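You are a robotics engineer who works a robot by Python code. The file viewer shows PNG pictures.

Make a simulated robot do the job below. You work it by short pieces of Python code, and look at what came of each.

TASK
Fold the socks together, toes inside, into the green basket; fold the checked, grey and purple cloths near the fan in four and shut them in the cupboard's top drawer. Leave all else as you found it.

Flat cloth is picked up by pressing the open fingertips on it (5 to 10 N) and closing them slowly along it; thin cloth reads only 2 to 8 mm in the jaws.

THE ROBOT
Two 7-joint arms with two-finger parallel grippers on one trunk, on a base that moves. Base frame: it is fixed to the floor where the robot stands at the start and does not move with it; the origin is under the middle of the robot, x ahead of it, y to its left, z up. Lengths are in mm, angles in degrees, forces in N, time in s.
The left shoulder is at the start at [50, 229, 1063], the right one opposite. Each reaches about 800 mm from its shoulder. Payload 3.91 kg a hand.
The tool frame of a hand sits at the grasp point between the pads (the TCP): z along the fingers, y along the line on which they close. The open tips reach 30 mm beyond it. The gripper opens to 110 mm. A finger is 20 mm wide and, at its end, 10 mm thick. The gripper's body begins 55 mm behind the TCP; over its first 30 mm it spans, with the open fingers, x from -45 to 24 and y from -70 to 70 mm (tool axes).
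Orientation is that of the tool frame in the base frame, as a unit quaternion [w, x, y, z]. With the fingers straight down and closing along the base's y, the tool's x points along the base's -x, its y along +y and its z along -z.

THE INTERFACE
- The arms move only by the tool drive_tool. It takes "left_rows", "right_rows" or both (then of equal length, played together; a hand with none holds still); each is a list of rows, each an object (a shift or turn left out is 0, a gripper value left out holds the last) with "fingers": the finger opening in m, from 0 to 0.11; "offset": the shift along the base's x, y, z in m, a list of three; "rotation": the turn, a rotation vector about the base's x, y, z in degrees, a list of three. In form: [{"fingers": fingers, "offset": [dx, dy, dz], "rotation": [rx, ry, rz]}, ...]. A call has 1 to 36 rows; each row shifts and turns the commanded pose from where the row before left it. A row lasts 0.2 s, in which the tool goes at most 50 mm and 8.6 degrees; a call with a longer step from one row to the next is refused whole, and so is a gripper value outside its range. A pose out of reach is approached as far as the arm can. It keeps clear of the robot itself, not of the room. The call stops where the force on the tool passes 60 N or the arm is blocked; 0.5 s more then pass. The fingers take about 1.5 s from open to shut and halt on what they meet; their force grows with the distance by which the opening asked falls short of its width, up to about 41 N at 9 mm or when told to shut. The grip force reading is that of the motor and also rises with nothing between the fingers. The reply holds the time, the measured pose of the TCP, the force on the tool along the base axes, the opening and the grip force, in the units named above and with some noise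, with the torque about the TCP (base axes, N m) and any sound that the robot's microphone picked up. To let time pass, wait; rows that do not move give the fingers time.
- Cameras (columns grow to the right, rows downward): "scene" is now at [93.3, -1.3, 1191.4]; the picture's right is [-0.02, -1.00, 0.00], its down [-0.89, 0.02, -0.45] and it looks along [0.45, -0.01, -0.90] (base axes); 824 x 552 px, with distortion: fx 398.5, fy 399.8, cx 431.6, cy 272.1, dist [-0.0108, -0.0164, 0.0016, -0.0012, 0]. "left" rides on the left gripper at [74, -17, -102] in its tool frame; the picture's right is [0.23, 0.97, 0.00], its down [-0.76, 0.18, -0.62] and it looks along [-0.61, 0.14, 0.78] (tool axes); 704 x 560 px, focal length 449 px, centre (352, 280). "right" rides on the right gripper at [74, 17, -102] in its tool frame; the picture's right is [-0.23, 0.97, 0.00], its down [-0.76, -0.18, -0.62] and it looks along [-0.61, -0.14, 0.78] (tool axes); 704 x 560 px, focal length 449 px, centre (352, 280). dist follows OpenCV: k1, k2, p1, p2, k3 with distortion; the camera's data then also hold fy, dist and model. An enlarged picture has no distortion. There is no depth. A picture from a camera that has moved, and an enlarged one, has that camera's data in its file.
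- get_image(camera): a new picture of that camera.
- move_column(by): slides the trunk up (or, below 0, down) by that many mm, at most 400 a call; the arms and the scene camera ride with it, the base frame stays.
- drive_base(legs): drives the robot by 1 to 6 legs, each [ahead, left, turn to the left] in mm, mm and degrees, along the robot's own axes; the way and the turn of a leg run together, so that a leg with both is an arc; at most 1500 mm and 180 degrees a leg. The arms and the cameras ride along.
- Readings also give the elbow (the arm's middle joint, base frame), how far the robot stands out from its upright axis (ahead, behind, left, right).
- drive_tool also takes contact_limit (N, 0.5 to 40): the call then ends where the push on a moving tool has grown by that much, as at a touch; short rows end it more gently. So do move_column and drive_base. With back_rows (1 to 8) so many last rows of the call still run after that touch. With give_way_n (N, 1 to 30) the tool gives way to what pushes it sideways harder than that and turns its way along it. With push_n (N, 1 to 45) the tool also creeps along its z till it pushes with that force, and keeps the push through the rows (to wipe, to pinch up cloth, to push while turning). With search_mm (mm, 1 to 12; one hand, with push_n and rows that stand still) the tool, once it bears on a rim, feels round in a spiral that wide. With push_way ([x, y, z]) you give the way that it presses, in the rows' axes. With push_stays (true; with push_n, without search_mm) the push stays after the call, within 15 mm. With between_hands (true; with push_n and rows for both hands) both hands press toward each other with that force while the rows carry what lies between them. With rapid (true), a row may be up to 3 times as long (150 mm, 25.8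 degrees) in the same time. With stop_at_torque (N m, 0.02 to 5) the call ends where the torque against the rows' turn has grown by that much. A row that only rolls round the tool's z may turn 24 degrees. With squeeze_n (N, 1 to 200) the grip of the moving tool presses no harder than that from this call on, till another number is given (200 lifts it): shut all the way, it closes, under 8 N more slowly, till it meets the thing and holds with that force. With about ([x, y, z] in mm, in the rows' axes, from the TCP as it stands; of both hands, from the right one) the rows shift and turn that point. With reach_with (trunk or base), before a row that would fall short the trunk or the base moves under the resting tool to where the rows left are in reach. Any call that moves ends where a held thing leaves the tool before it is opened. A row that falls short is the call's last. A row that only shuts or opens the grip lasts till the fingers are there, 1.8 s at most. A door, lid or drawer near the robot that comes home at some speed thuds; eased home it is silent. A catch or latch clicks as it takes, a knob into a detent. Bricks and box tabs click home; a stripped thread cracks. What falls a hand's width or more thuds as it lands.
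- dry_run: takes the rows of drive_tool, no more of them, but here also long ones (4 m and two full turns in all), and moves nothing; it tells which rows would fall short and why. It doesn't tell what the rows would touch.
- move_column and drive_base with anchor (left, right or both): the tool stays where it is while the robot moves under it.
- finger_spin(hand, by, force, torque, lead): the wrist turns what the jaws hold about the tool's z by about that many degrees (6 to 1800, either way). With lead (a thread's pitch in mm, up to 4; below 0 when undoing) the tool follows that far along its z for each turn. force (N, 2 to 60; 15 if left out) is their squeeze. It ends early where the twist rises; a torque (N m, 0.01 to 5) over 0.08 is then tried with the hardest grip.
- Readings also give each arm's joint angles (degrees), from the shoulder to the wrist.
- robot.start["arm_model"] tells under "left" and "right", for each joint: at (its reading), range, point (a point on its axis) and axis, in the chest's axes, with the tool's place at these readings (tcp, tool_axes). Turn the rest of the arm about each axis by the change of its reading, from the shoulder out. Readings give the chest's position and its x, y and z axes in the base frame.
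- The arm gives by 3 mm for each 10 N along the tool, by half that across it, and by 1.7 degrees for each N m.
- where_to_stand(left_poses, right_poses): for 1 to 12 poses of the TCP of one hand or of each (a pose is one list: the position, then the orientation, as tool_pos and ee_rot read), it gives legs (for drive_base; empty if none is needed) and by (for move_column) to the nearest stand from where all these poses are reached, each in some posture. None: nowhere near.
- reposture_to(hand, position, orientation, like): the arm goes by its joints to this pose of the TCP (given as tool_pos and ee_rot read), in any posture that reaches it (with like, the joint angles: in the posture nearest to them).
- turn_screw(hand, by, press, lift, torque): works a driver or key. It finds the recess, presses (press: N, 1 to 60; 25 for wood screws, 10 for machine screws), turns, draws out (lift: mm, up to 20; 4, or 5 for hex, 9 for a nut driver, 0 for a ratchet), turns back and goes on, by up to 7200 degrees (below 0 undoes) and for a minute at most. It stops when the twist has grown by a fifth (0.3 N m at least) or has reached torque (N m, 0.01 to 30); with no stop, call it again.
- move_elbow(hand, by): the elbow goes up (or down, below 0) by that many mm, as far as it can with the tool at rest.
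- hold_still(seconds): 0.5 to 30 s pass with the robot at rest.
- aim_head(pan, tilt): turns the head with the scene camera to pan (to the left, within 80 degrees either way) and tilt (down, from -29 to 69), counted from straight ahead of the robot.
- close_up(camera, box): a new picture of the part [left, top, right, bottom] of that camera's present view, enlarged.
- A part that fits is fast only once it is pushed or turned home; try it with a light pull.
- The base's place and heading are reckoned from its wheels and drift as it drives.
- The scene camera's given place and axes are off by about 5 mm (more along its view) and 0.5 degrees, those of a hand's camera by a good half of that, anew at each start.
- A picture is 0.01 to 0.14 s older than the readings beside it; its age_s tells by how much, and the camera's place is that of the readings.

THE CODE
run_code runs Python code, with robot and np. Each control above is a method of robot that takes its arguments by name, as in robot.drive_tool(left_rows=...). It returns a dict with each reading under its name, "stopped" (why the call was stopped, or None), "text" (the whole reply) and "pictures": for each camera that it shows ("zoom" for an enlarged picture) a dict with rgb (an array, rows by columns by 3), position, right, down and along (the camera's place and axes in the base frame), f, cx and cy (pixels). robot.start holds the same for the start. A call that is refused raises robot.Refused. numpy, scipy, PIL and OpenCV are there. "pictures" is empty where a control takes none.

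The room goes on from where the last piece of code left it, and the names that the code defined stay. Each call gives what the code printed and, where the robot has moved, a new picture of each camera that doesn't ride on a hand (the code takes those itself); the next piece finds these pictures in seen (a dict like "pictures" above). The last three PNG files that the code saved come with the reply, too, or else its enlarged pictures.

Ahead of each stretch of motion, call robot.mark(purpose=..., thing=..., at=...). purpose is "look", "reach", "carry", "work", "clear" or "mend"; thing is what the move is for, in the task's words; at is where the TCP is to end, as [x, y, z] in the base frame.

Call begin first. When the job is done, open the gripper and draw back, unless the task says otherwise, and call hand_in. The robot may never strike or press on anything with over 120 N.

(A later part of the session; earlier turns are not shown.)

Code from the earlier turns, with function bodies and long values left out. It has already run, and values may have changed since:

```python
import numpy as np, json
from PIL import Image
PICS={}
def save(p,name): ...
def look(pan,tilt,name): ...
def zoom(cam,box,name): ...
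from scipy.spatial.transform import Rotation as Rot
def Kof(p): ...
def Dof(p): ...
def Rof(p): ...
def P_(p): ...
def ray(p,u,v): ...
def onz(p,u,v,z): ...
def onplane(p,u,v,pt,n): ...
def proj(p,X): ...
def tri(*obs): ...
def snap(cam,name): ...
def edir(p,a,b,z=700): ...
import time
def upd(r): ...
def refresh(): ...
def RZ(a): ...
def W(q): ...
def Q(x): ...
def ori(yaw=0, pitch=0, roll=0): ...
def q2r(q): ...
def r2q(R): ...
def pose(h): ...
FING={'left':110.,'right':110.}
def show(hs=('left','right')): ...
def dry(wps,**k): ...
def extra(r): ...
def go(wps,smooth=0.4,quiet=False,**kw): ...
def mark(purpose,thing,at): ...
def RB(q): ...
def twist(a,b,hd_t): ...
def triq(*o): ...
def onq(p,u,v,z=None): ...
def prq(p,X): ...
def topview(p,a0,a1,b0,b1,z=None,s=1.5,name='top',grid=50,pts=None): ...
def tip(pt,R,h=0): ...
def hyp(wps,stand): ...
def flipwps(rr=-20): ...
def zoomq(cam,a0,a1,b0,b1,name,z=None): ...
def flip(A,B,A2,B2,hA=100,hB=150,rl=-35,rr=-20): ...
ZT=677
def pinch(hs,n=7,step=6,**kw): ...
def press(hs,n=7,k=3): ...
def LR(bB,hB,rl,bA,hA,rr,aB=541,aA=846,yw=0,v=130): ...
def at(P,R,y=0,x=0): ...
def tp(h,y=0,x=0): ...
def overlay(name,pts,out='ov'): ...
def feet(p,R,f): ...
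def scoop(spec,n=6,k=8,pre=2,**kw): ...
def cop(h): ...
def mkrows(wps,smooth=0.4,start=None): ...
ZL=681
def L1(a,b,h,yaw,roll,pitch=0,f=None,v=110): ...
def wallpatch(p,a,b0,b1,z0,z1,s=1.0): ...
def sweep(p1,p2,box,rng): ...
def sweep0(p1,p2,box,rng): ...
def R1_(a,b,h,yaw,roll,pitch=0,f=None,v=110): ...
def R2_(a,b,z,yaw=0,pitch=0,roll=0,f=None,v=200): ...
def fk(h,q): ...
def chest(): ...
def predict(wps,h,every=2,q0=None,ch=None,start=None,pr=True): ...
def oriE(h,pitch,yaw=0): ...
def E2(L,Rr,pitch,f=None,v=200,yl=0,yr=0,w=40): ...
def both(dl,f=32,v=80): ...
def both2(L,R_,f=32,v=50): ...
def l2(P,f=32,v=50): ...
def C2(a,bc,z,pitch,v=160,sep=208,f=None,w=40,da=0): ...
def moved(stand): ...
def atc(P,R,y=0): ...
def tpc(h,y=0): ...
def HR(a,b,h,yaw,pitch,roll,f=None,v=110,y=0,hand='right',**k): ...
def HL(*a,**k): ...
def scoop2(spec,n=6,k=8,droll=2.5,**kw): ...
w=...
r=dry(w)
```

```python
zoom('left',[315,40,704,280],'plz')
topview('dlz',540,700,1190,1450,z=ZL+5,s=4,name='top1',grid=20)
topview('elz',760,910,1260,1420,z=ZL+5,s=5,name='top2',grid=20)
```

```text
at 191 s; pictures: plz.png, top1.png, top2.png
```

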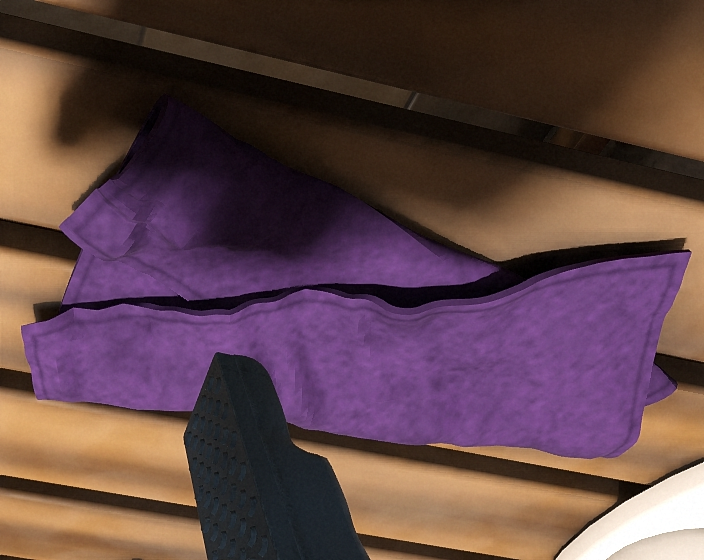

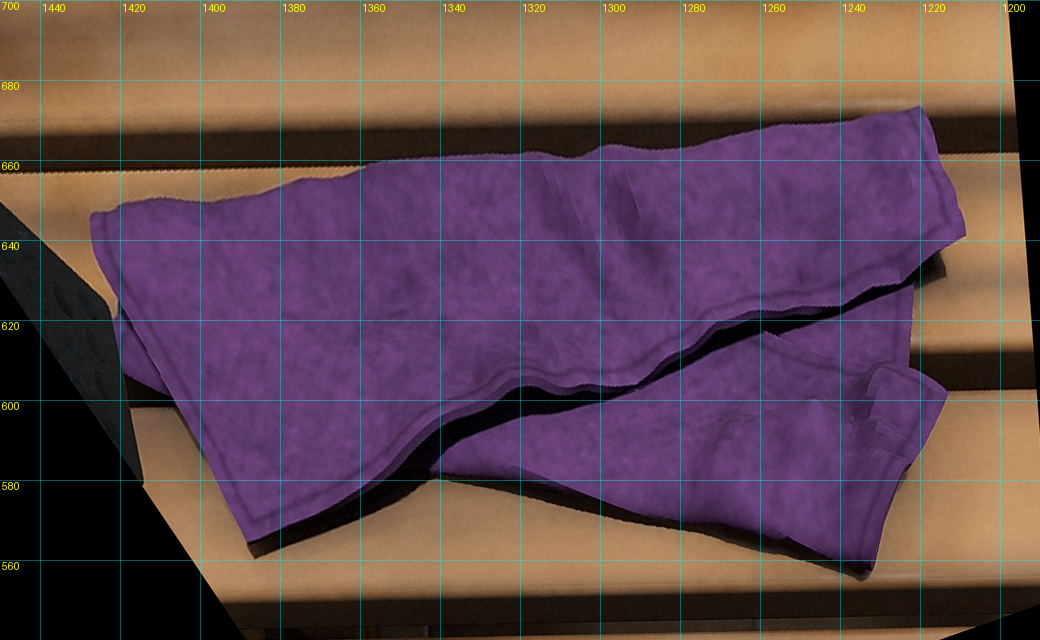

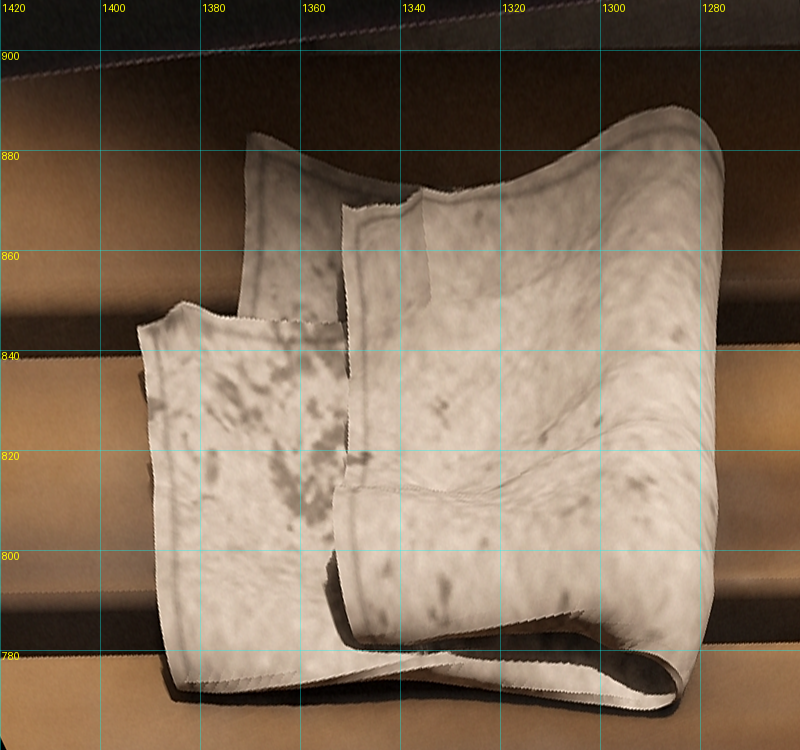

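```python
snap('scene','n1')
print('hub',triq(('n1',46,152),('m0',83,314),('d0',147,162)))
from scipy.optimize import least_squares
obs=[('m0',45,196),('m0',90,206),('m0',122,232),('m0',141,275),('m0',140,325),('m0',118,368),('m0',80,397),('m0',5,198),
     ('d0',100,69),('d0',55,85),('d0',27,140),('d0',35,190),('d0',150,88),('d0',185,130),('n1',5,57),('n1',50,78),('n1',82,120),('n1',94,175),('n1',75,225),('n1',35,245)]
def res(x):
    c=x[:3];n=np.array([np.cos(x[3])*np.cos(x[4]),np.sin(x[3])*np.cos(x[4]),np.sin(x[4])])
    return [np.linalg.norm(Q(onplane(p,u,v,W(c),W(n)))-c)-x[5] for p,u,v in obs]
s=least_squares(res,[680,1485,965,np.radians(-100),0,125],loss='soft_l1'); print(s.x[:3],np.degrees(s.x[3:5]),s.x[5],np.round(s.fun))
print('blue',triq(('n1',106,346),('e0',108,434),('d0',178,373)))
print('base',[onq('n1',u,v,ZT+12) for u,v in[(157,265),(120,312),(60,325),(125,240)]])
```

```text
hub (array([ 657.6, 1440.8,  969.9]), [5.0, 3.7, 7.6])
[ 693.7 1522.5  946.9] [-91.    2.1] 131.66058404959395 [-1.  1. -0. -2.  2.  3. -2.  3. -0.  0.  0. -1. -0.  5. -2.  2. -0. -5. -0.  2.]
blue (array([ 476.3, 1354.7,  783.9]), [2.6, 1.3, 1.9])
base [array([ 726.9, 1458.4,  689. ]), array([ 611.6, 1467.1,  689. ]), array([ 583.2, 1557. ,  689. ]), array([ 800.9, 1562.3,  689. ])]
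at 191 s; pictures: n1.png
```

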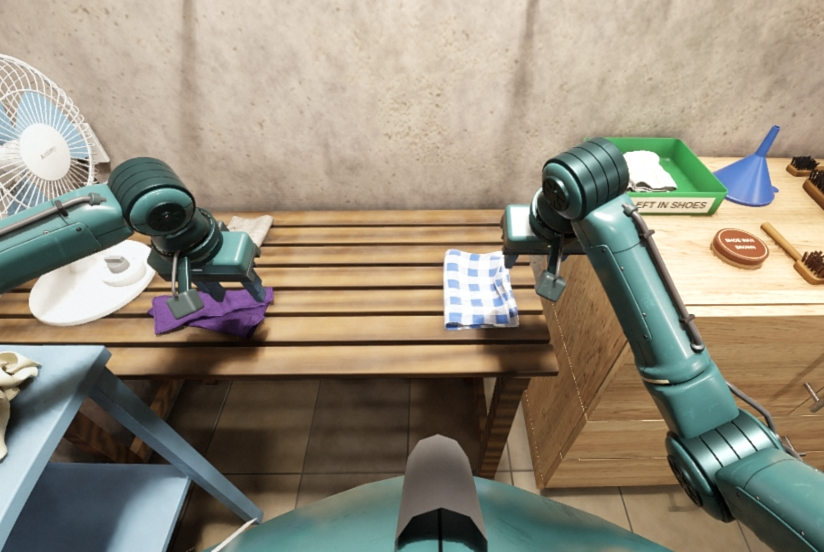

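```python
mark("reach","purple cloth",[630,1331,810])
leg=twist(135,1045,0); print(leg)
r=upd(robot.drive_base(legs=[leg])); extra(r); show()
snap('scene','p0'); snap('left','pl1')
topview('pl1',540,700,1190,1450,z=ZL+5,s=4,name='top1',grid=20)
topview('p0',460,960,700,1500,z=ZT,s=1.3,name='top2')
```

```text
[64.61281641191574, 111.19934873597434, -0.09999999999999964]
left p [ 623.5 1327.1  808.5] z [0.26, 0.01, -0.97] y [0.01, 1.0, 0.01] w 48.8 gf 0.2 F [ 0.2  0.1 -0.1] elb [ 352.5 1529.   999.3] q [68.1, 58.3, -75.0, 105.7, 66.8, -79.3, 47.0]
right p [647.2 902.6 843.8] z [0.42, 0.0, -0.91] y [0.0, 1.0, 0.0] w 51.2 gf 0.1 F [ 0.5  0.  -0.2] elb [377.6 766.7 825.8] q [36.4, 11.0, -25.5, 106.5, 16.0, -111.5, 29.7]
robot [ 133.7 1048. ] -0.3 chest z 1061.5 t 192.4 stopped None
at 192 s; pictures: scene, pl1.png, top1.png, top2.png
```

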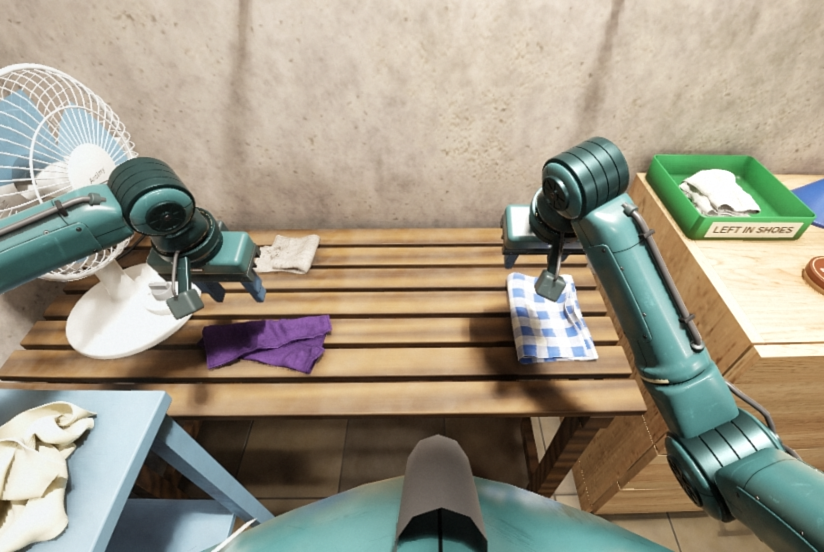

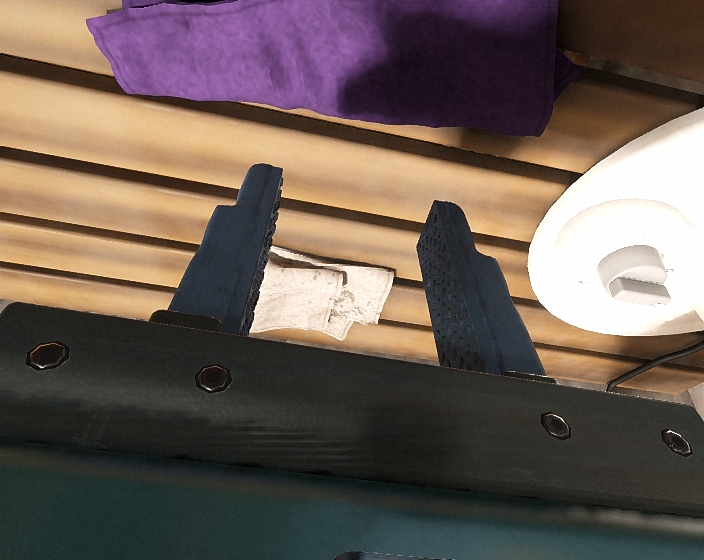

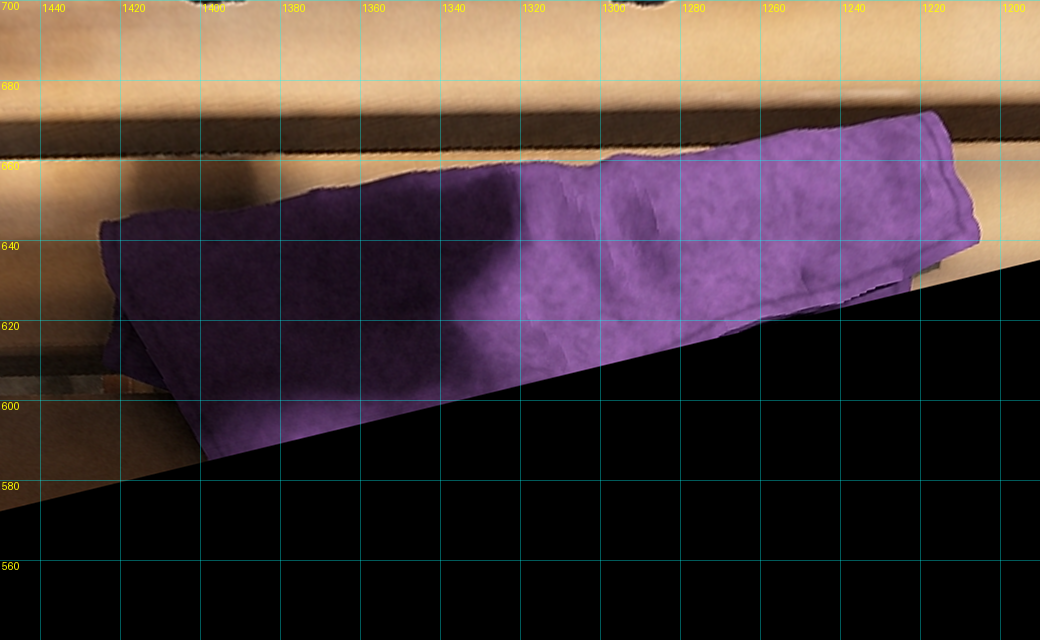

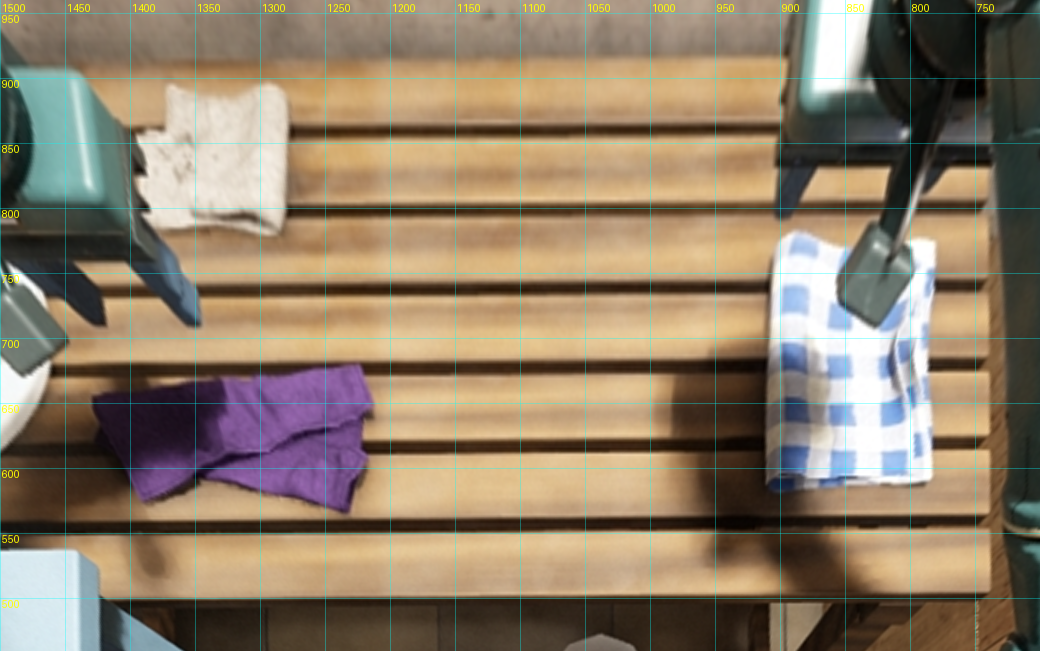

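```python
w=[HL(590,1372,60,-14,3,0,54,v=130),HL(579,1383,22,-17,0,0,54,v=90)]
r=dry(w+[HL(579,1383,0,-17,0,0)]); predict(w+[HL(579,1383,0,-17,0,0)],'left',3)
mark("reach","purple cloth",HL(579,1383,0,-17,0,0)['left'][0])
go(w); snap('left','jl'); zoom('left',[200,60,540,330],'jlz'); overlay('jlz',feet(*HL(579,1383,0,-17,0,0)['left'][:2],54))
topview('jlz',540,640,1320,1440,z=ZL+2,s=6,name='top1',grid=10)
```

```text
dry 8 rows: every row is in reach
l 0 tcp [ 620. 1332.  805.] elb [ 350. 1531. 1000.] wr [ 574. 1331.  989.] q [ 68.  59. -75. 105.  68. -79.  45.] err 0
l 3 tcp [ 588. 1372.  765.] elb [ 332. 1541.  998.] wr [ 579. 1374.  955.] q [ 65.  63. -78. 101.  76. -80.  24.] err 0
l 6 tcp [ 579. 1383.  717.] elb [ 333. 1537.  984.] wr [ 579. 1383.  907.] q [ 61.  61. -80.  96.  75. -76.  19.] err 0
l 7 tcp [ 579. 1383.  711.] elb [ 333. 1536.  982.] wr [ 579. 1383.  901.] q [ 61.  61. -80.  96.  74. -75.  19.] err 0
  > left joints allow a turn about the tool's z of: [190.0, -150.0]
left p [ 579.4 1384.   732.3] z [-0.0, -0.0, -1.0] y [0.29, 0.96, -0.0] w 54.8 gf 0.0 F [-0.1  0.1 -0.1] elb [ 331.2 1540.1  988.1] q [61.8, 61.8, -78.4, 97.2, 75.4, -78.4, 18.8]
robot [ 133.8 1048.3] -0.3 chest z 1061.5 t 194.1 stopped None
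at 194 s; pictures: scene, jlz.png, ov.png, top1.png
```

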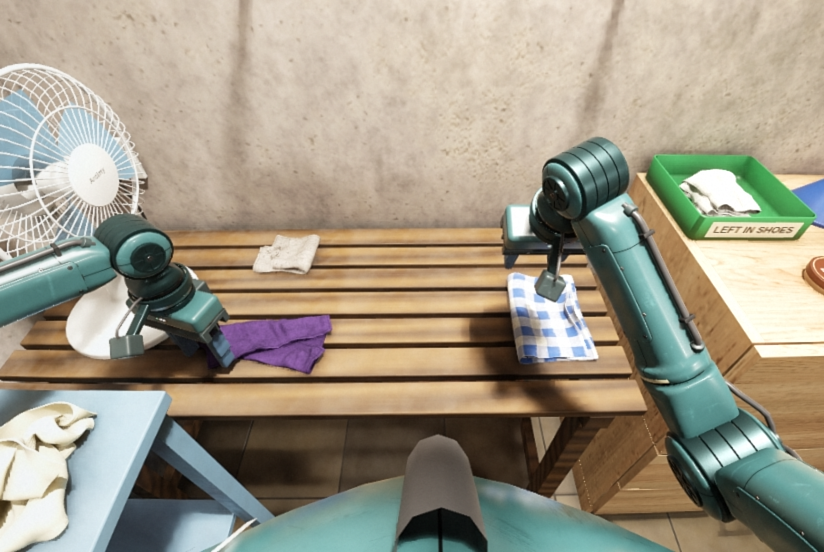

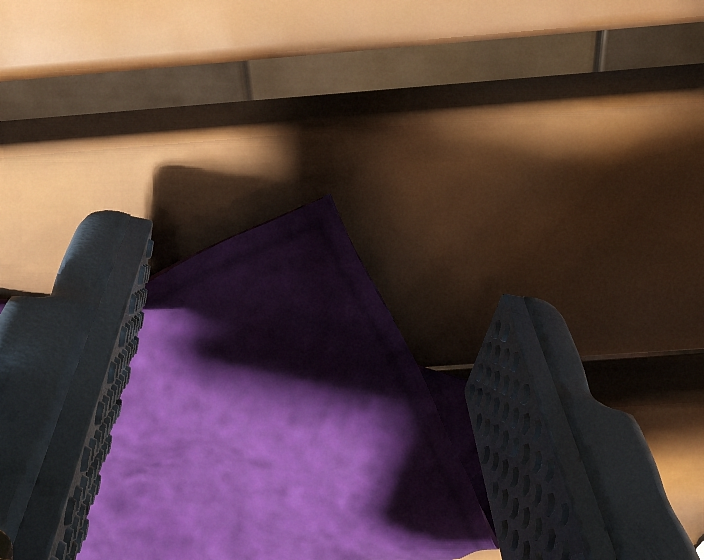

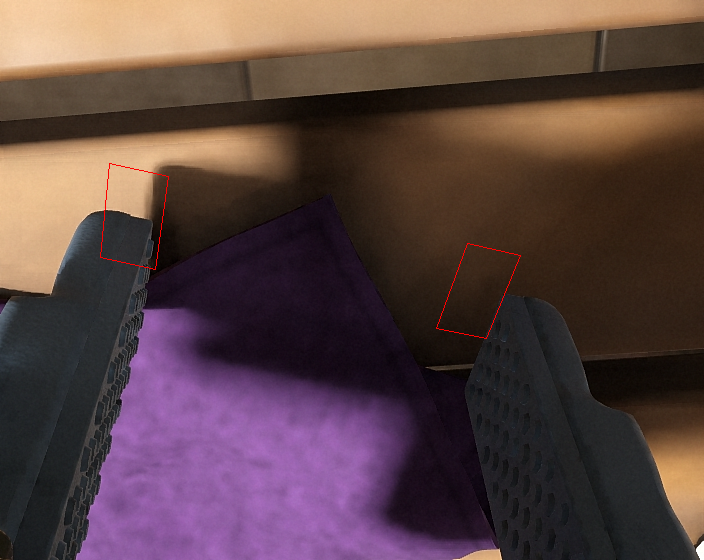

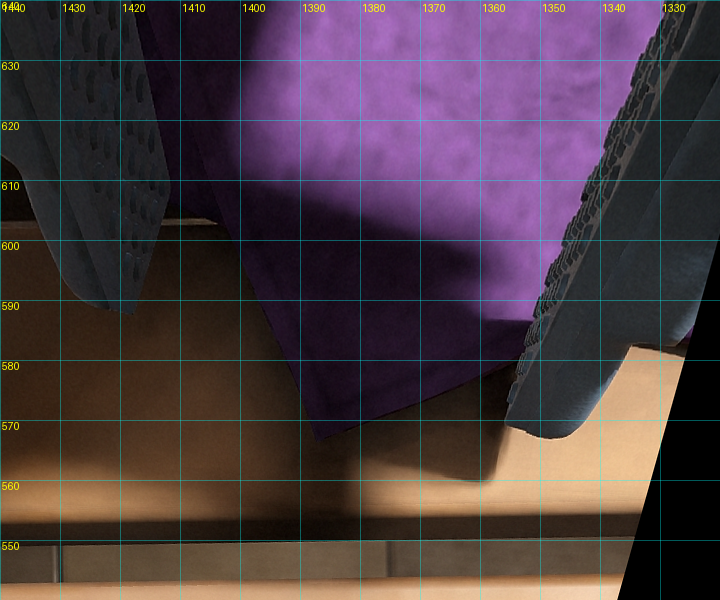

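```python
go([HL(580,1380,2,-19,0,0,v=60)])
r=press(['left'],4,1); print(tp('left'),cop('left'))
scoop({'left':0},n=4,pre=0); zoom('left',[200,60,540,330],'jlz')
```

```text
> left joints allow a turn about the tool's z of: [190.0, -150.0]
left p [ 580.2 1378.7  714.8] z [0.01, 0.0, -1.0] y [0.32, 0.95, 0.01] w 51.8 gf 0.3 F [-0.8  0.1  2.5] elb [ 333.9 1535.5  980. ] q [60.2, 60.4, -79.2, 96.1, 73.4, -76.3, 17.8]
robot [ 133.8 1048.3] -0.3 chest z 1061.5 t 195.5 stopped None
  > left joints allow a turn about the tool's z of: [190.0, -160.0]
left p [ 580.7 1378.9  714.5] z [-0.0, -0.0, -1.0] y [0.33, 0.95, -0.0] w 51.8 gf 0.0 F [-1.1 -0.6  4.2] elb [ 335.4 1534.9  980.1] q [60.2, 60.2, -79.1, 95.6, 74.0, -76.5, 17.1]
robot [ 133.8 1048.3] -0.3 chest z 1061.5 t 196.4 stopped None
[ 580.7 1378.9  684.5] [-13.8 -29.9  30.1]
  > left joints allow a turn about the tool's z of: [190.0, -160.0]
left p [ 578.9 1379.9  714.8] z [0.01, -0.0, -1.0] y [0.33, 0.95, 0.0] w 3.2 gf 41.1 F [-0.8 -1.   5. ] elb [ 333.  1536.3  980. ] q [59.9, 60.7, -78.9, 96.3, 73.5, -76.1, 17.4]
robot [ 133.8 1048.3] -0.3 chest z 1061.5 t 200.1 stopped None
at 200 s; pictures: scene, jlz.png
```

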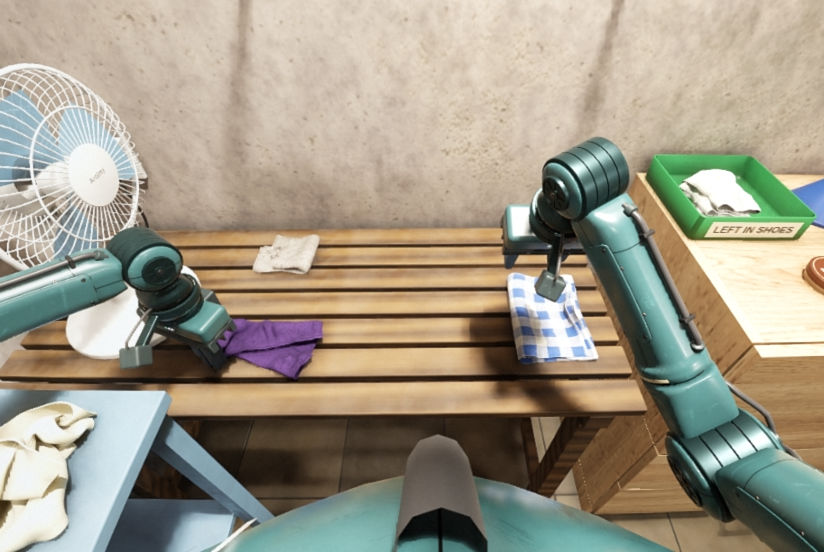

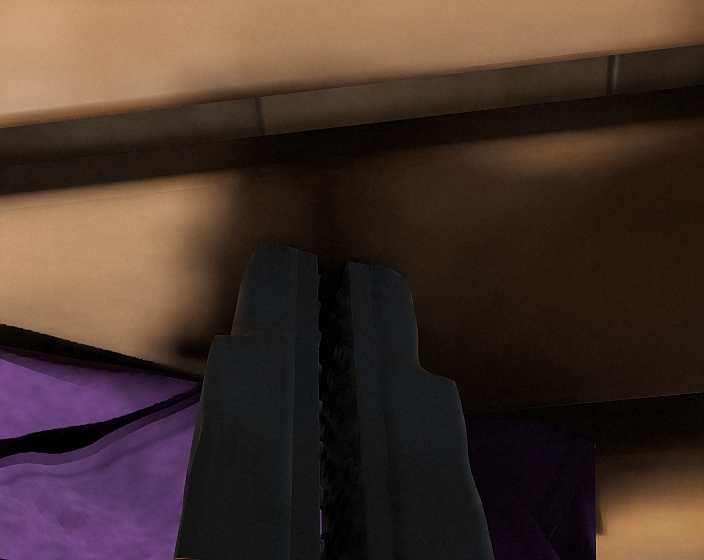

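```python
w=[HL(580,1378,14,-19,0,0,v=30),HL(595,1340,110,-35,0,0,v=150),HL(630,1230,250,-65,0,-8,v=170),HL(640,1150,305,-90,0,-15,v=130)]
w[-1]={'left':(at([640,1150,ZL+305],oriE('left',20)),oriE('left',20)),'v':130}
w[-2]={'left':(at([630,1230,ZL+245],oriE('left',12,25)),oriE('left',12,25)),'v':170}
r=dry(w); predict(w,'left',4)
if 'every row' in r['text']:
    mark("carry","purple cloth",w[-1]['left'][0]); go(w); snap('left','jl'); snap('right','jr'); snap('scene','q0')
    uv=prq('q0',[[640,1280,1020],[640,1000,680]]); zoom('scene',[int(uv[0,0]),int(uv[0,1]),int(uv[1,0]),int(uv[1,1])],'qz')
```

```text
dry 17 rows: every row is in reach
l 0 tcp [ 579. 1380.  716.] elb [ 333. 1537.  981.] wr [ 578. 1380.  906.] q [ 60.  61. -79.  96.  74. -76.  17.] err 0
l 4 tcp [ 589. 1356.  781.] elb [ 347. 1533.  998.] wr [ 589. 1356.  971.] q [ 67.  60. -77. 100.  78. -86.  12.] err 0
l 8 tcp [ 608. 1289.  881.] elb [ 395. 1501. 1026.] wr [ 593. 1279. 1071.] q [ 79.  50. -74. 103.  79. -98.   3.] err 0
l 12 tcp [ 626. 1209.  970.] elb [ 443. 1447. 1067.] wr [ 582. 1195. 1154.] q [  90.   37.  -73.  102.   79. -104.  -10.] err 0
l 16 tcp [ 630. 1150. 1014.] elb [ 461. 1413. 1090.] wr [ 565. 1150. 1193.] q [  95.   30.  -72.  100.   78. -102.  -23.] err 0
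  > left joints allow a turn about the tool's z of: [150.0, -200.0]
left p [ 630.  1150.  1013.2] z [0.35, 0.0, -0.94] y [0.94, -0.0, 0.35] w 3.2 gf 40.3 F [ 0.   0.  -0.5] elb [ 458.8 1415.3 1099. ] q [96.9, 30.3, -74.6, 100.1, 80.0, -100.5, -22.5]
robot [ 133.8 1048.3] -0.3 chest z 1060.3 t 204.0 stopped None
at 206 s; pictures: scene, jr.png, q0.png, qz.png
```

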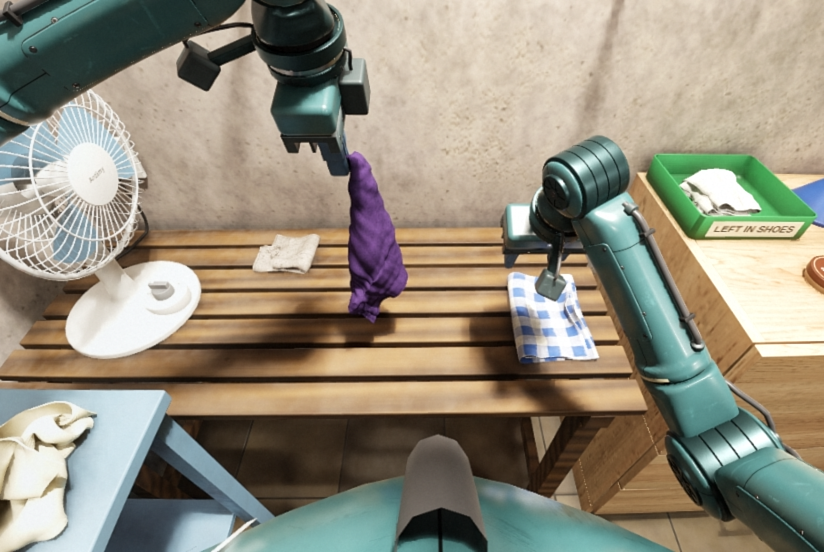

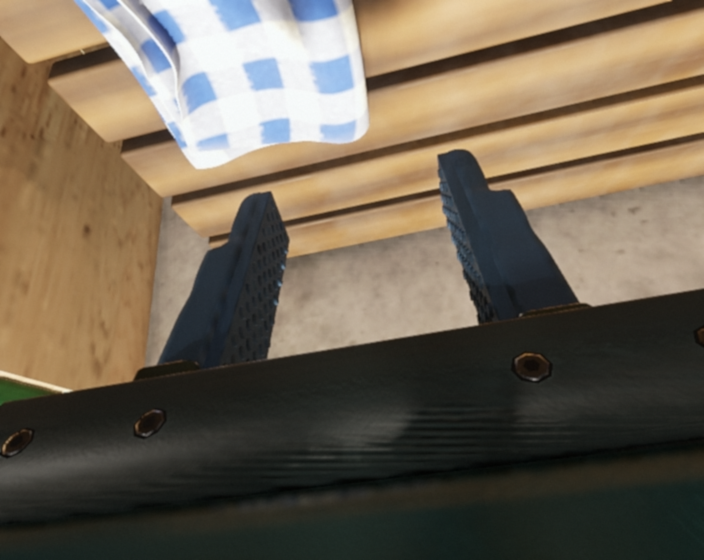

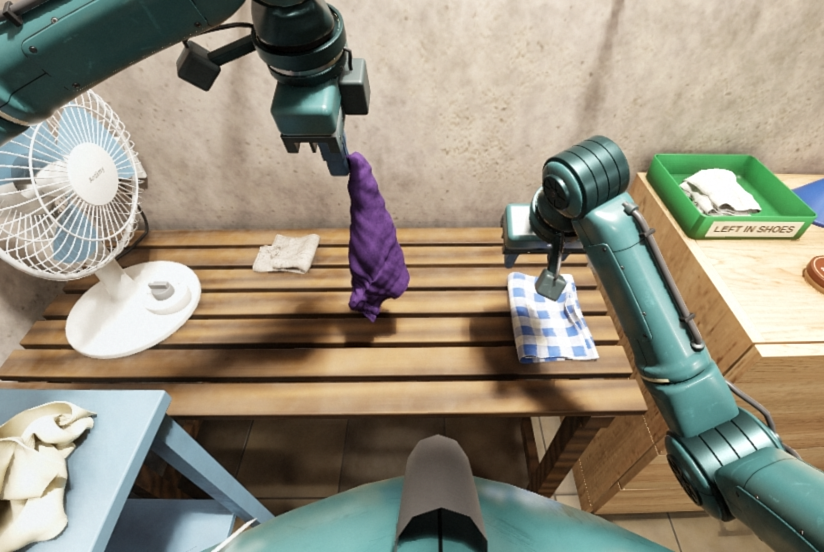

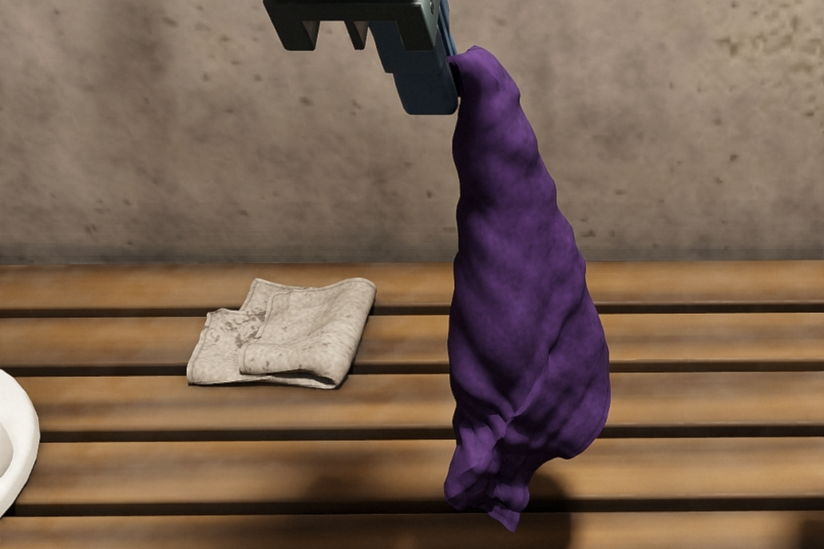

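```python
time.sleep(2)
snap('left','jl'); snap('scene','q0'); zoom('scene',[320,190,440,330],'qz')
def bright(name,g=0.55):
    im=(255*(PICS[name]['rgb']/255.)**g).astype(np.uint8); Image.fromarray(im).save(name+'.png')
bright('jl'); bright('qz')
```

```text
at 209 s; pictures: q0.png, jl.png, qz.png
```

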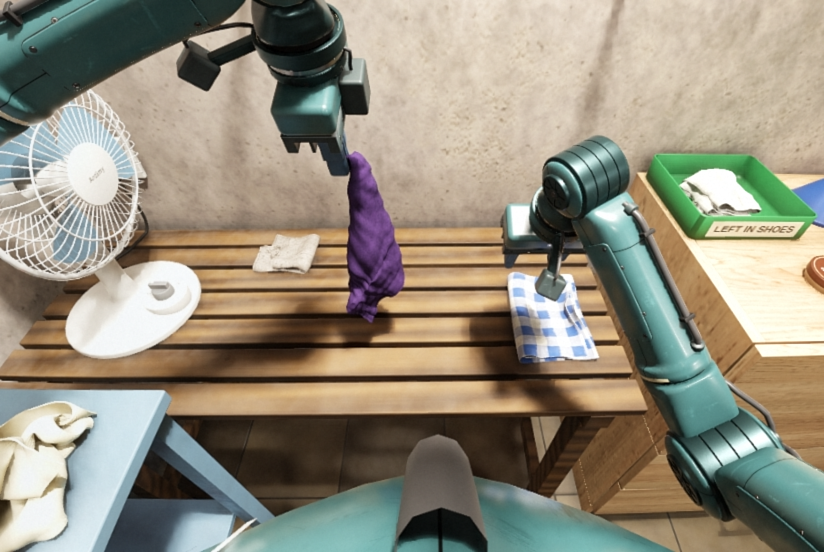

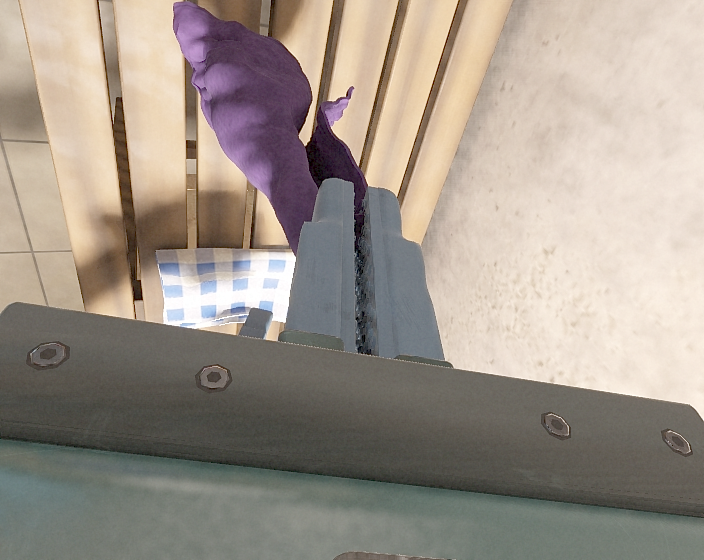

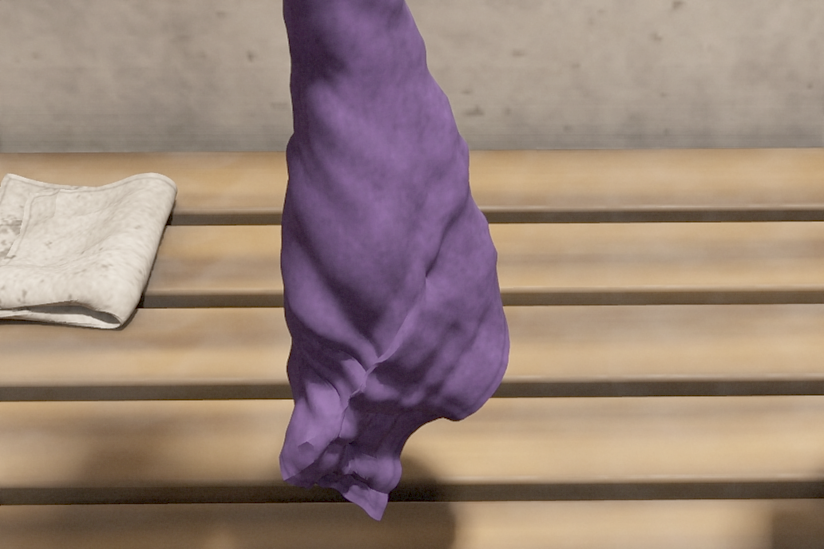

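```python
zoom('left',[160,0,420,210],'jlz'); bright('jlz',0.6)
G=tp('left'); print(G)
def onsph(p,u,v,c,r):
    o,d=ray(p,u,v);o=Q(o);d=Q(d);b=(o-c)@d;D=b*b-((o-c)@(o-c)-r*r); return o+d*(-b+np.sqrt(D))
for uv in[(352,88),(325,105),(315,135)]: print(uv,onsph('jl',*uv,G,175))
print('bottom',triq(('jl',176,3),('qz',380,519)))
```

```text
[ 640.4 1150.1  985. ]
(352, 88) [ 701.4 1142.   821.2]
(325, 105) [ 686.6 1127.9  817.7]
(315, 135) [ 682.5 1108.   820.5]
bottom (array([ 605. , 1145.7,  740.5]), [12.5, 12.5])
at 209 s; pictures: jlz.png
```

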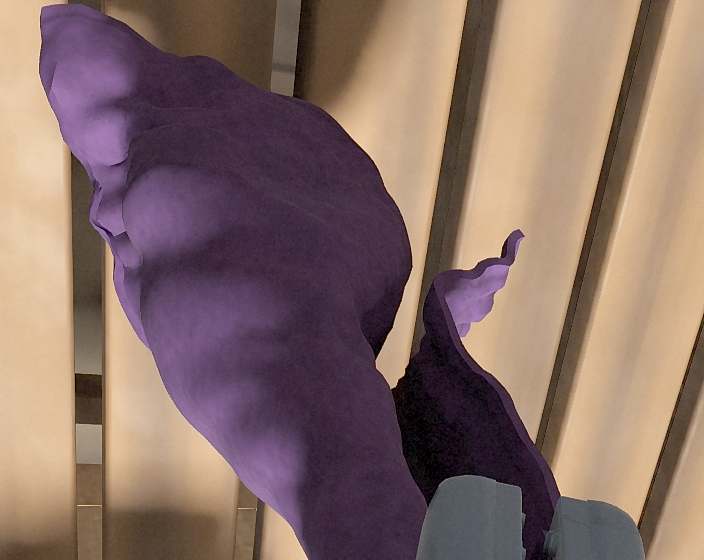

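```python
def RY(p): return Rot.from_euler('y',-p,degrees=True)
def RX(p): return Rot.from_euler('x',p,degrees=True)
def side(dirn,down): return RZ(dirn-90)*RX(90-down)*ori(90)     # right hand: fingers along heading dirn, tipped down; camera below
La=RY(18)*ori(-160);Lb=RY(15)*ori(-228)
Ra=RZ(-10)*RX(38)*RY(12)*ori(50);Rb=side(80,15)
w=[{'left':(at([652,1142,ZL+312],La),La),'right':(at([630,950,835],Ra),Ra,44),'w':38},{'left':(at([665,1135,ZL+318],Lb),Lb),'right':(at([612,1010,830],Rb),Rb,44),'w':38}]
r=dry(w); predict(w,'right',4); predict(w,'left',6);
```

```text
dry 21 rows: every row is in reach
r 0 tcp [647. 904. 844.] elb [377. 766. 825.] wr [ 566.  900. 1016.] q [  36.   11.  -25.  107.   17. -111.   29.] err 0
r 4 tcp [636. 916. 850.] elb [362. 755. 816.] wr [ 556.  869. 1015.] q [  33.   13.  -20.  111.   29. -106.   18.] err 0
r 8 tcp [625. 928. 856.] elb [351. 747. 810.] wr [ 558.  838. 1009.] q [  31.   14.  -15.  111.   44. -101.    4.] err 0
r 12 tcp [617. 945. 853.] elb [327. 746. 796.] wr [556. 816. 977.] q [ 25.  14. -10. 110.  56. -92. -14.] err 0
r 16 tcp [611. 966. 844.] elb [301. 755. 781.] wr [560. 802. 926.] q [ 20.  12.  -7. 105.  69. -82. -40.] err 0
r 20 tcp [607. 981. 838.] elb [297. 768. 777.] wr [575. 801. 887.] q [ 19.  10.  -6.  98.  81. -81. -61.] err 0
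l 0 tcp [ 630. 1150. 1013.] elb [ 459. 1415. 1099.] wr [ 565. 1149. 1192.] q [  97.   30.  -75.  100.   80. -100.  -25.] err 0
l 6 tcp [ 638. 1145. 1018.] elb [ 461. 1408. 1108.] wr [ 577. 1146. 1198.] q [ 99.  29. -76.  96.  82. -99. -68.] err 0
l 12 tcp [ 646. 1140. 1023.] elb [ 464. 1399. 1116.] wr [ 590. 1141. 1205.] q [ 100.   27.  -78.   92.   84.  -99. -113.] err 0
l 18 tcp [ 656. 1136. 1027.] elb [ 467. 1388. 1122.] wr [ 606. 1136. 1211.] q [ 102.   25.  -79.   87.   86.  -99. -159.] err 0
l 20 tcp [ 657. 1135. 1028.] elb [ 468. 1386. 1123.] wr [ 608. 1135. 1212.] q [ 102.   24.  -79.   86.   86. -100. -166.] err 0
at 209 s; pictures: scene
```

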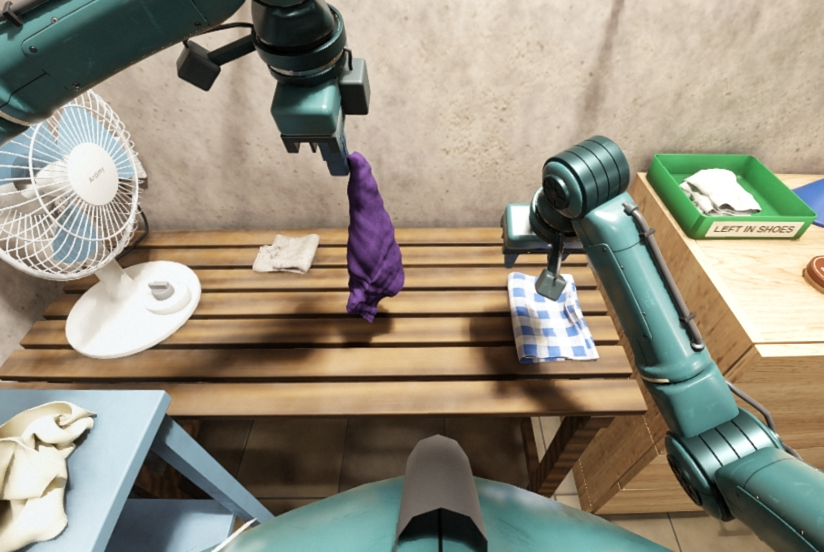

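```python
mark("reach","purple cloth",w[-1]['right'][0]); go(w,smooth=0.8)
time.sleep(2.5)
snap('scene','q0'); snap('left','jl'); snap('right','jr'); zoom('scene',[315,170,465,330],'qz'); bright('jl'); bright('jr',0.7); bright('qz')
```

```text
> left joints allow a turn about the tool's z of: [0.0, -340.0]
  > right joints allow a turn about the tool's z of: [230.0, -110.0]
left p [ 656.6 1135.  1027.2] z [0.26, 0.0, -0.97] y [-0.72, -0.67, -0.2] w 3.2 gf 41.4 F [-0.1  0.2 -0.4] elb [ 468.2 1385.4 1122.2] q [101.1, 24.4, -78.3, 86.8, 85.6, -100.0, -166.1]
right p [607.1 981.1 838.4] z [0.16, 0.95, -0.26] y [-0.99, 0.17, 0.0] w 45.2 gf 0.1 F [ 0.5 -0.2  0.3] elb [298.  766.7 778.2] q [18.7, 10.0, -6.2, 97.7, 81.3, -81.1, -60.8]
robot [ 133.8 1048.3] -0.3 chest z 1061.7 t 213.7 stopped None
at 214 s; pictures: scene, jl.png, jr.png, qz.png
```

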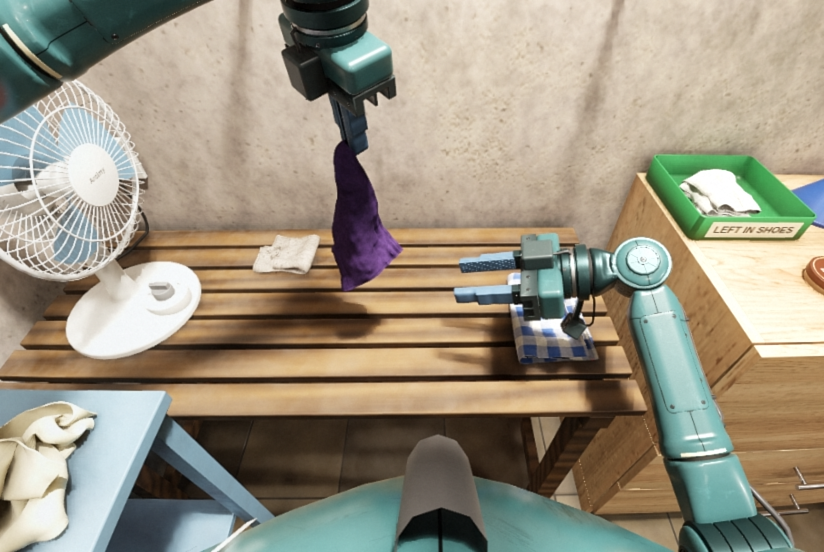

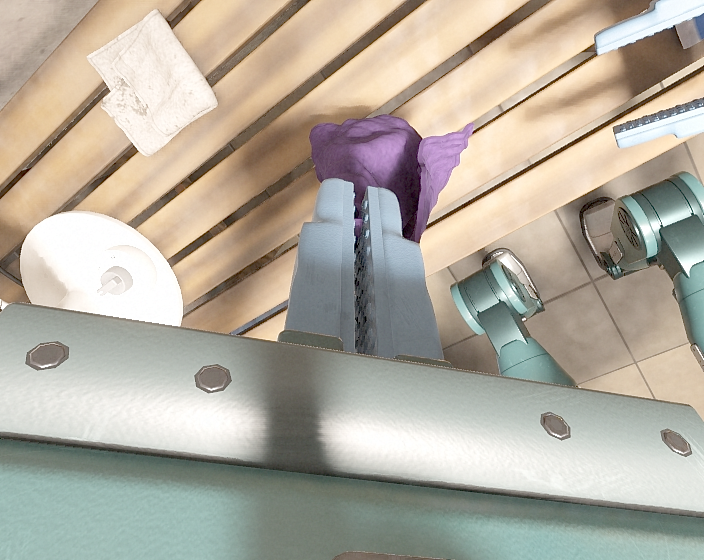

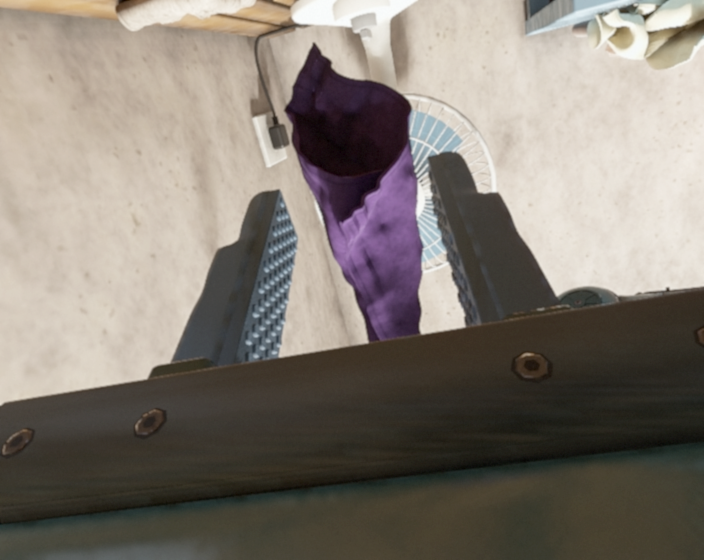

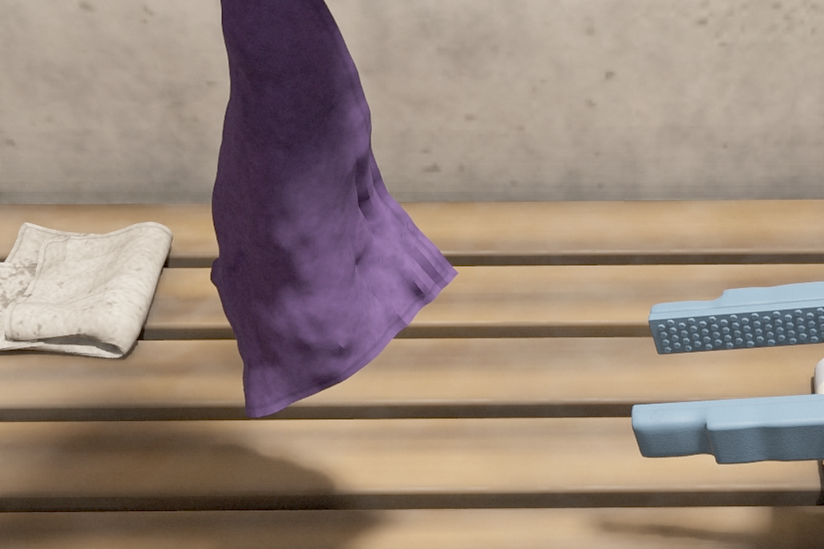

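```python
print('S1',triq(('qz',458,273),('jl',475,122),('jr',341,222)),triq(('qz',458,273),('jl',475,122)),triq(('qz',458,273),('jr',341,222)))
def epi(p1,uv1,p2,poly):
    best=None
    poly=np.array(poly,float)
    for i in range(len(poly)-1):
        for t in np.linspace(0,1,15):
            q=poly[i]*(1-t)+poly[i+1]*t; X,e=triq((p1,*uv1),(p2,*q))
            if best is None or e[0]<best[1]: best=(X,e[0],q)
    return best
for uv in[(425,307),(385,348),(330,385)]: print('lower edge',epi('qz',uv,'jr',[(341,222),(360,208),(378,188),(395,162),(411,138)]))
for uv in[(425,236),(385,192)]: print('upper edge',epi('qz',uv,'jl',[(475,122),(455,132),(425,137),(418,150),(418,175)]))
for i in range(3):
    p=robot.close_up(camera='scene',box=[315,170,465,330])['pictures']['zoom']; im=p['rgb'].astype(int); m=(im[...,2]-im[...,1]>25)&(im[...,0]-im[...,1]>12)
    ys,xs=np.nonzero(m); print(xs.max(),ys[xs.argmax()],ys.max()); time.sleep(0.25)
zoom('right',[270,120,450,265],'jrz'); bright('jrz',0.7)
```

```text
S1 (array([ 643.8, 1085.2,  856.3]), [2.1, 1.5, 3.1]) (array([ 645.5, 1084.6,  857. ]), [0.6, 0.6]) (array([ 642.5, 1084.8,  856.8]), [2.4, 2.4])
lower edge (array([ 631.9, 1096.3,  851.9]), 0.2, array([360., 208.]))
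lower edge (array([ 619.3, 1111.6,  841.9]), 0.0, array([384.1, 178.7]))
lower edge (array([ 609.5, 1132.9,  831.7]), 0.1, array([403., 150.]))
upper edge (array([ 648.8, 1095.8,  873.2]), 0.2, array([457.9, 130.6]))
upper edge (array([ 656.9, 1110.6,  888.2]), 0.1, array([427.1, 136.6]))
456 272 415
456 272 415
456 272 415
at 214 s; pictures: jrz.png
```

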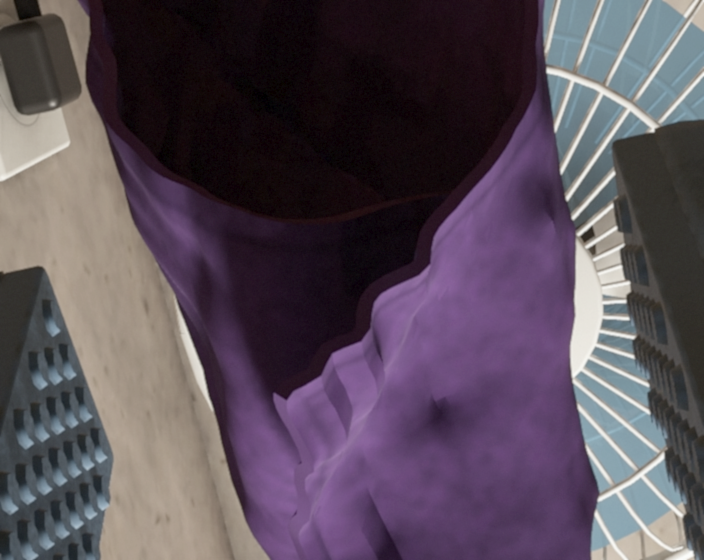

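```python
print('inner layer',[onq('jl',u,v,840) for u,v in[(385,116),(408,122),(421,140),(417,170)]])
print([Q(onplane('jr',u,v,W([0,1115,0]),W([0,1,0]))) for u,v in[(320,168),(350,177),(385,172)]])
def frame(z,y):
    z=np.array(z,float);z/=np.linalg.norm(z);y=np.array(y,float);y-=z*(y@z);y/=np.linalg.norm(y)
    return Rot.from_matrix(np.c_[np.cross(y,z),y,z])
Rg=frame([-0.15,0.96,-0.24],[-0.75,-0.3,0.5]); zg=Rg.apply([0,0,1])
Pg=np.array([640,1104,857.])
w=[{'right':(at(Pg-zg*50,Rg),Rg,32),'v':120},{'right':(at(Pg-zg*24,Rg),Rg,30),'v':60}]
r=dry(w+[{'right':(at(Pg,Rg),Rg)}])
if 'every row' in r['text']:
    mark("reach","purple cloth",at(Pg,Rg)); go(w); snap('right','jr'); zoom('scene',[350,210,470,290],'qz'); snap('left','jl'); bright('jr',0.7)
```

```text
inner layer [array([ 676.1, 1130.2,  840. ]), array([ 665.2, 1119.8,  840. ]), array([ 651.2, 1118.4,  840. ]), array([ 635.9, 1130.1,  840. ])]
[array([ 655.2, 1115. ,  830.2]), array([ 639. , 1115. ,  838.2]), array([ 618.7, 1115. ,  839. ])]
dry 9 rows: every row is in reach
  > right joints allow a turn about the tool's z of: [210.0, -130.0]
right p [ 648.  1051.9  869.8] z [-0.15, 0.96, -0.24] y [-0.88, -0.02, 0.47] w 30.2 gf 0.1 F [ 0.4 -0.4  0. ] elb [392.9 810.6 834.1] q [39.3, 2.1, -13.4, 71.5, 86.4, -91.2, -41.1]
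robot [ 133.8 1048.3] -0.3 chest z 1061.7 t 216.2 stopped None
at 216 s; pictures: scene, qz.png, jl.png, jr.png
```

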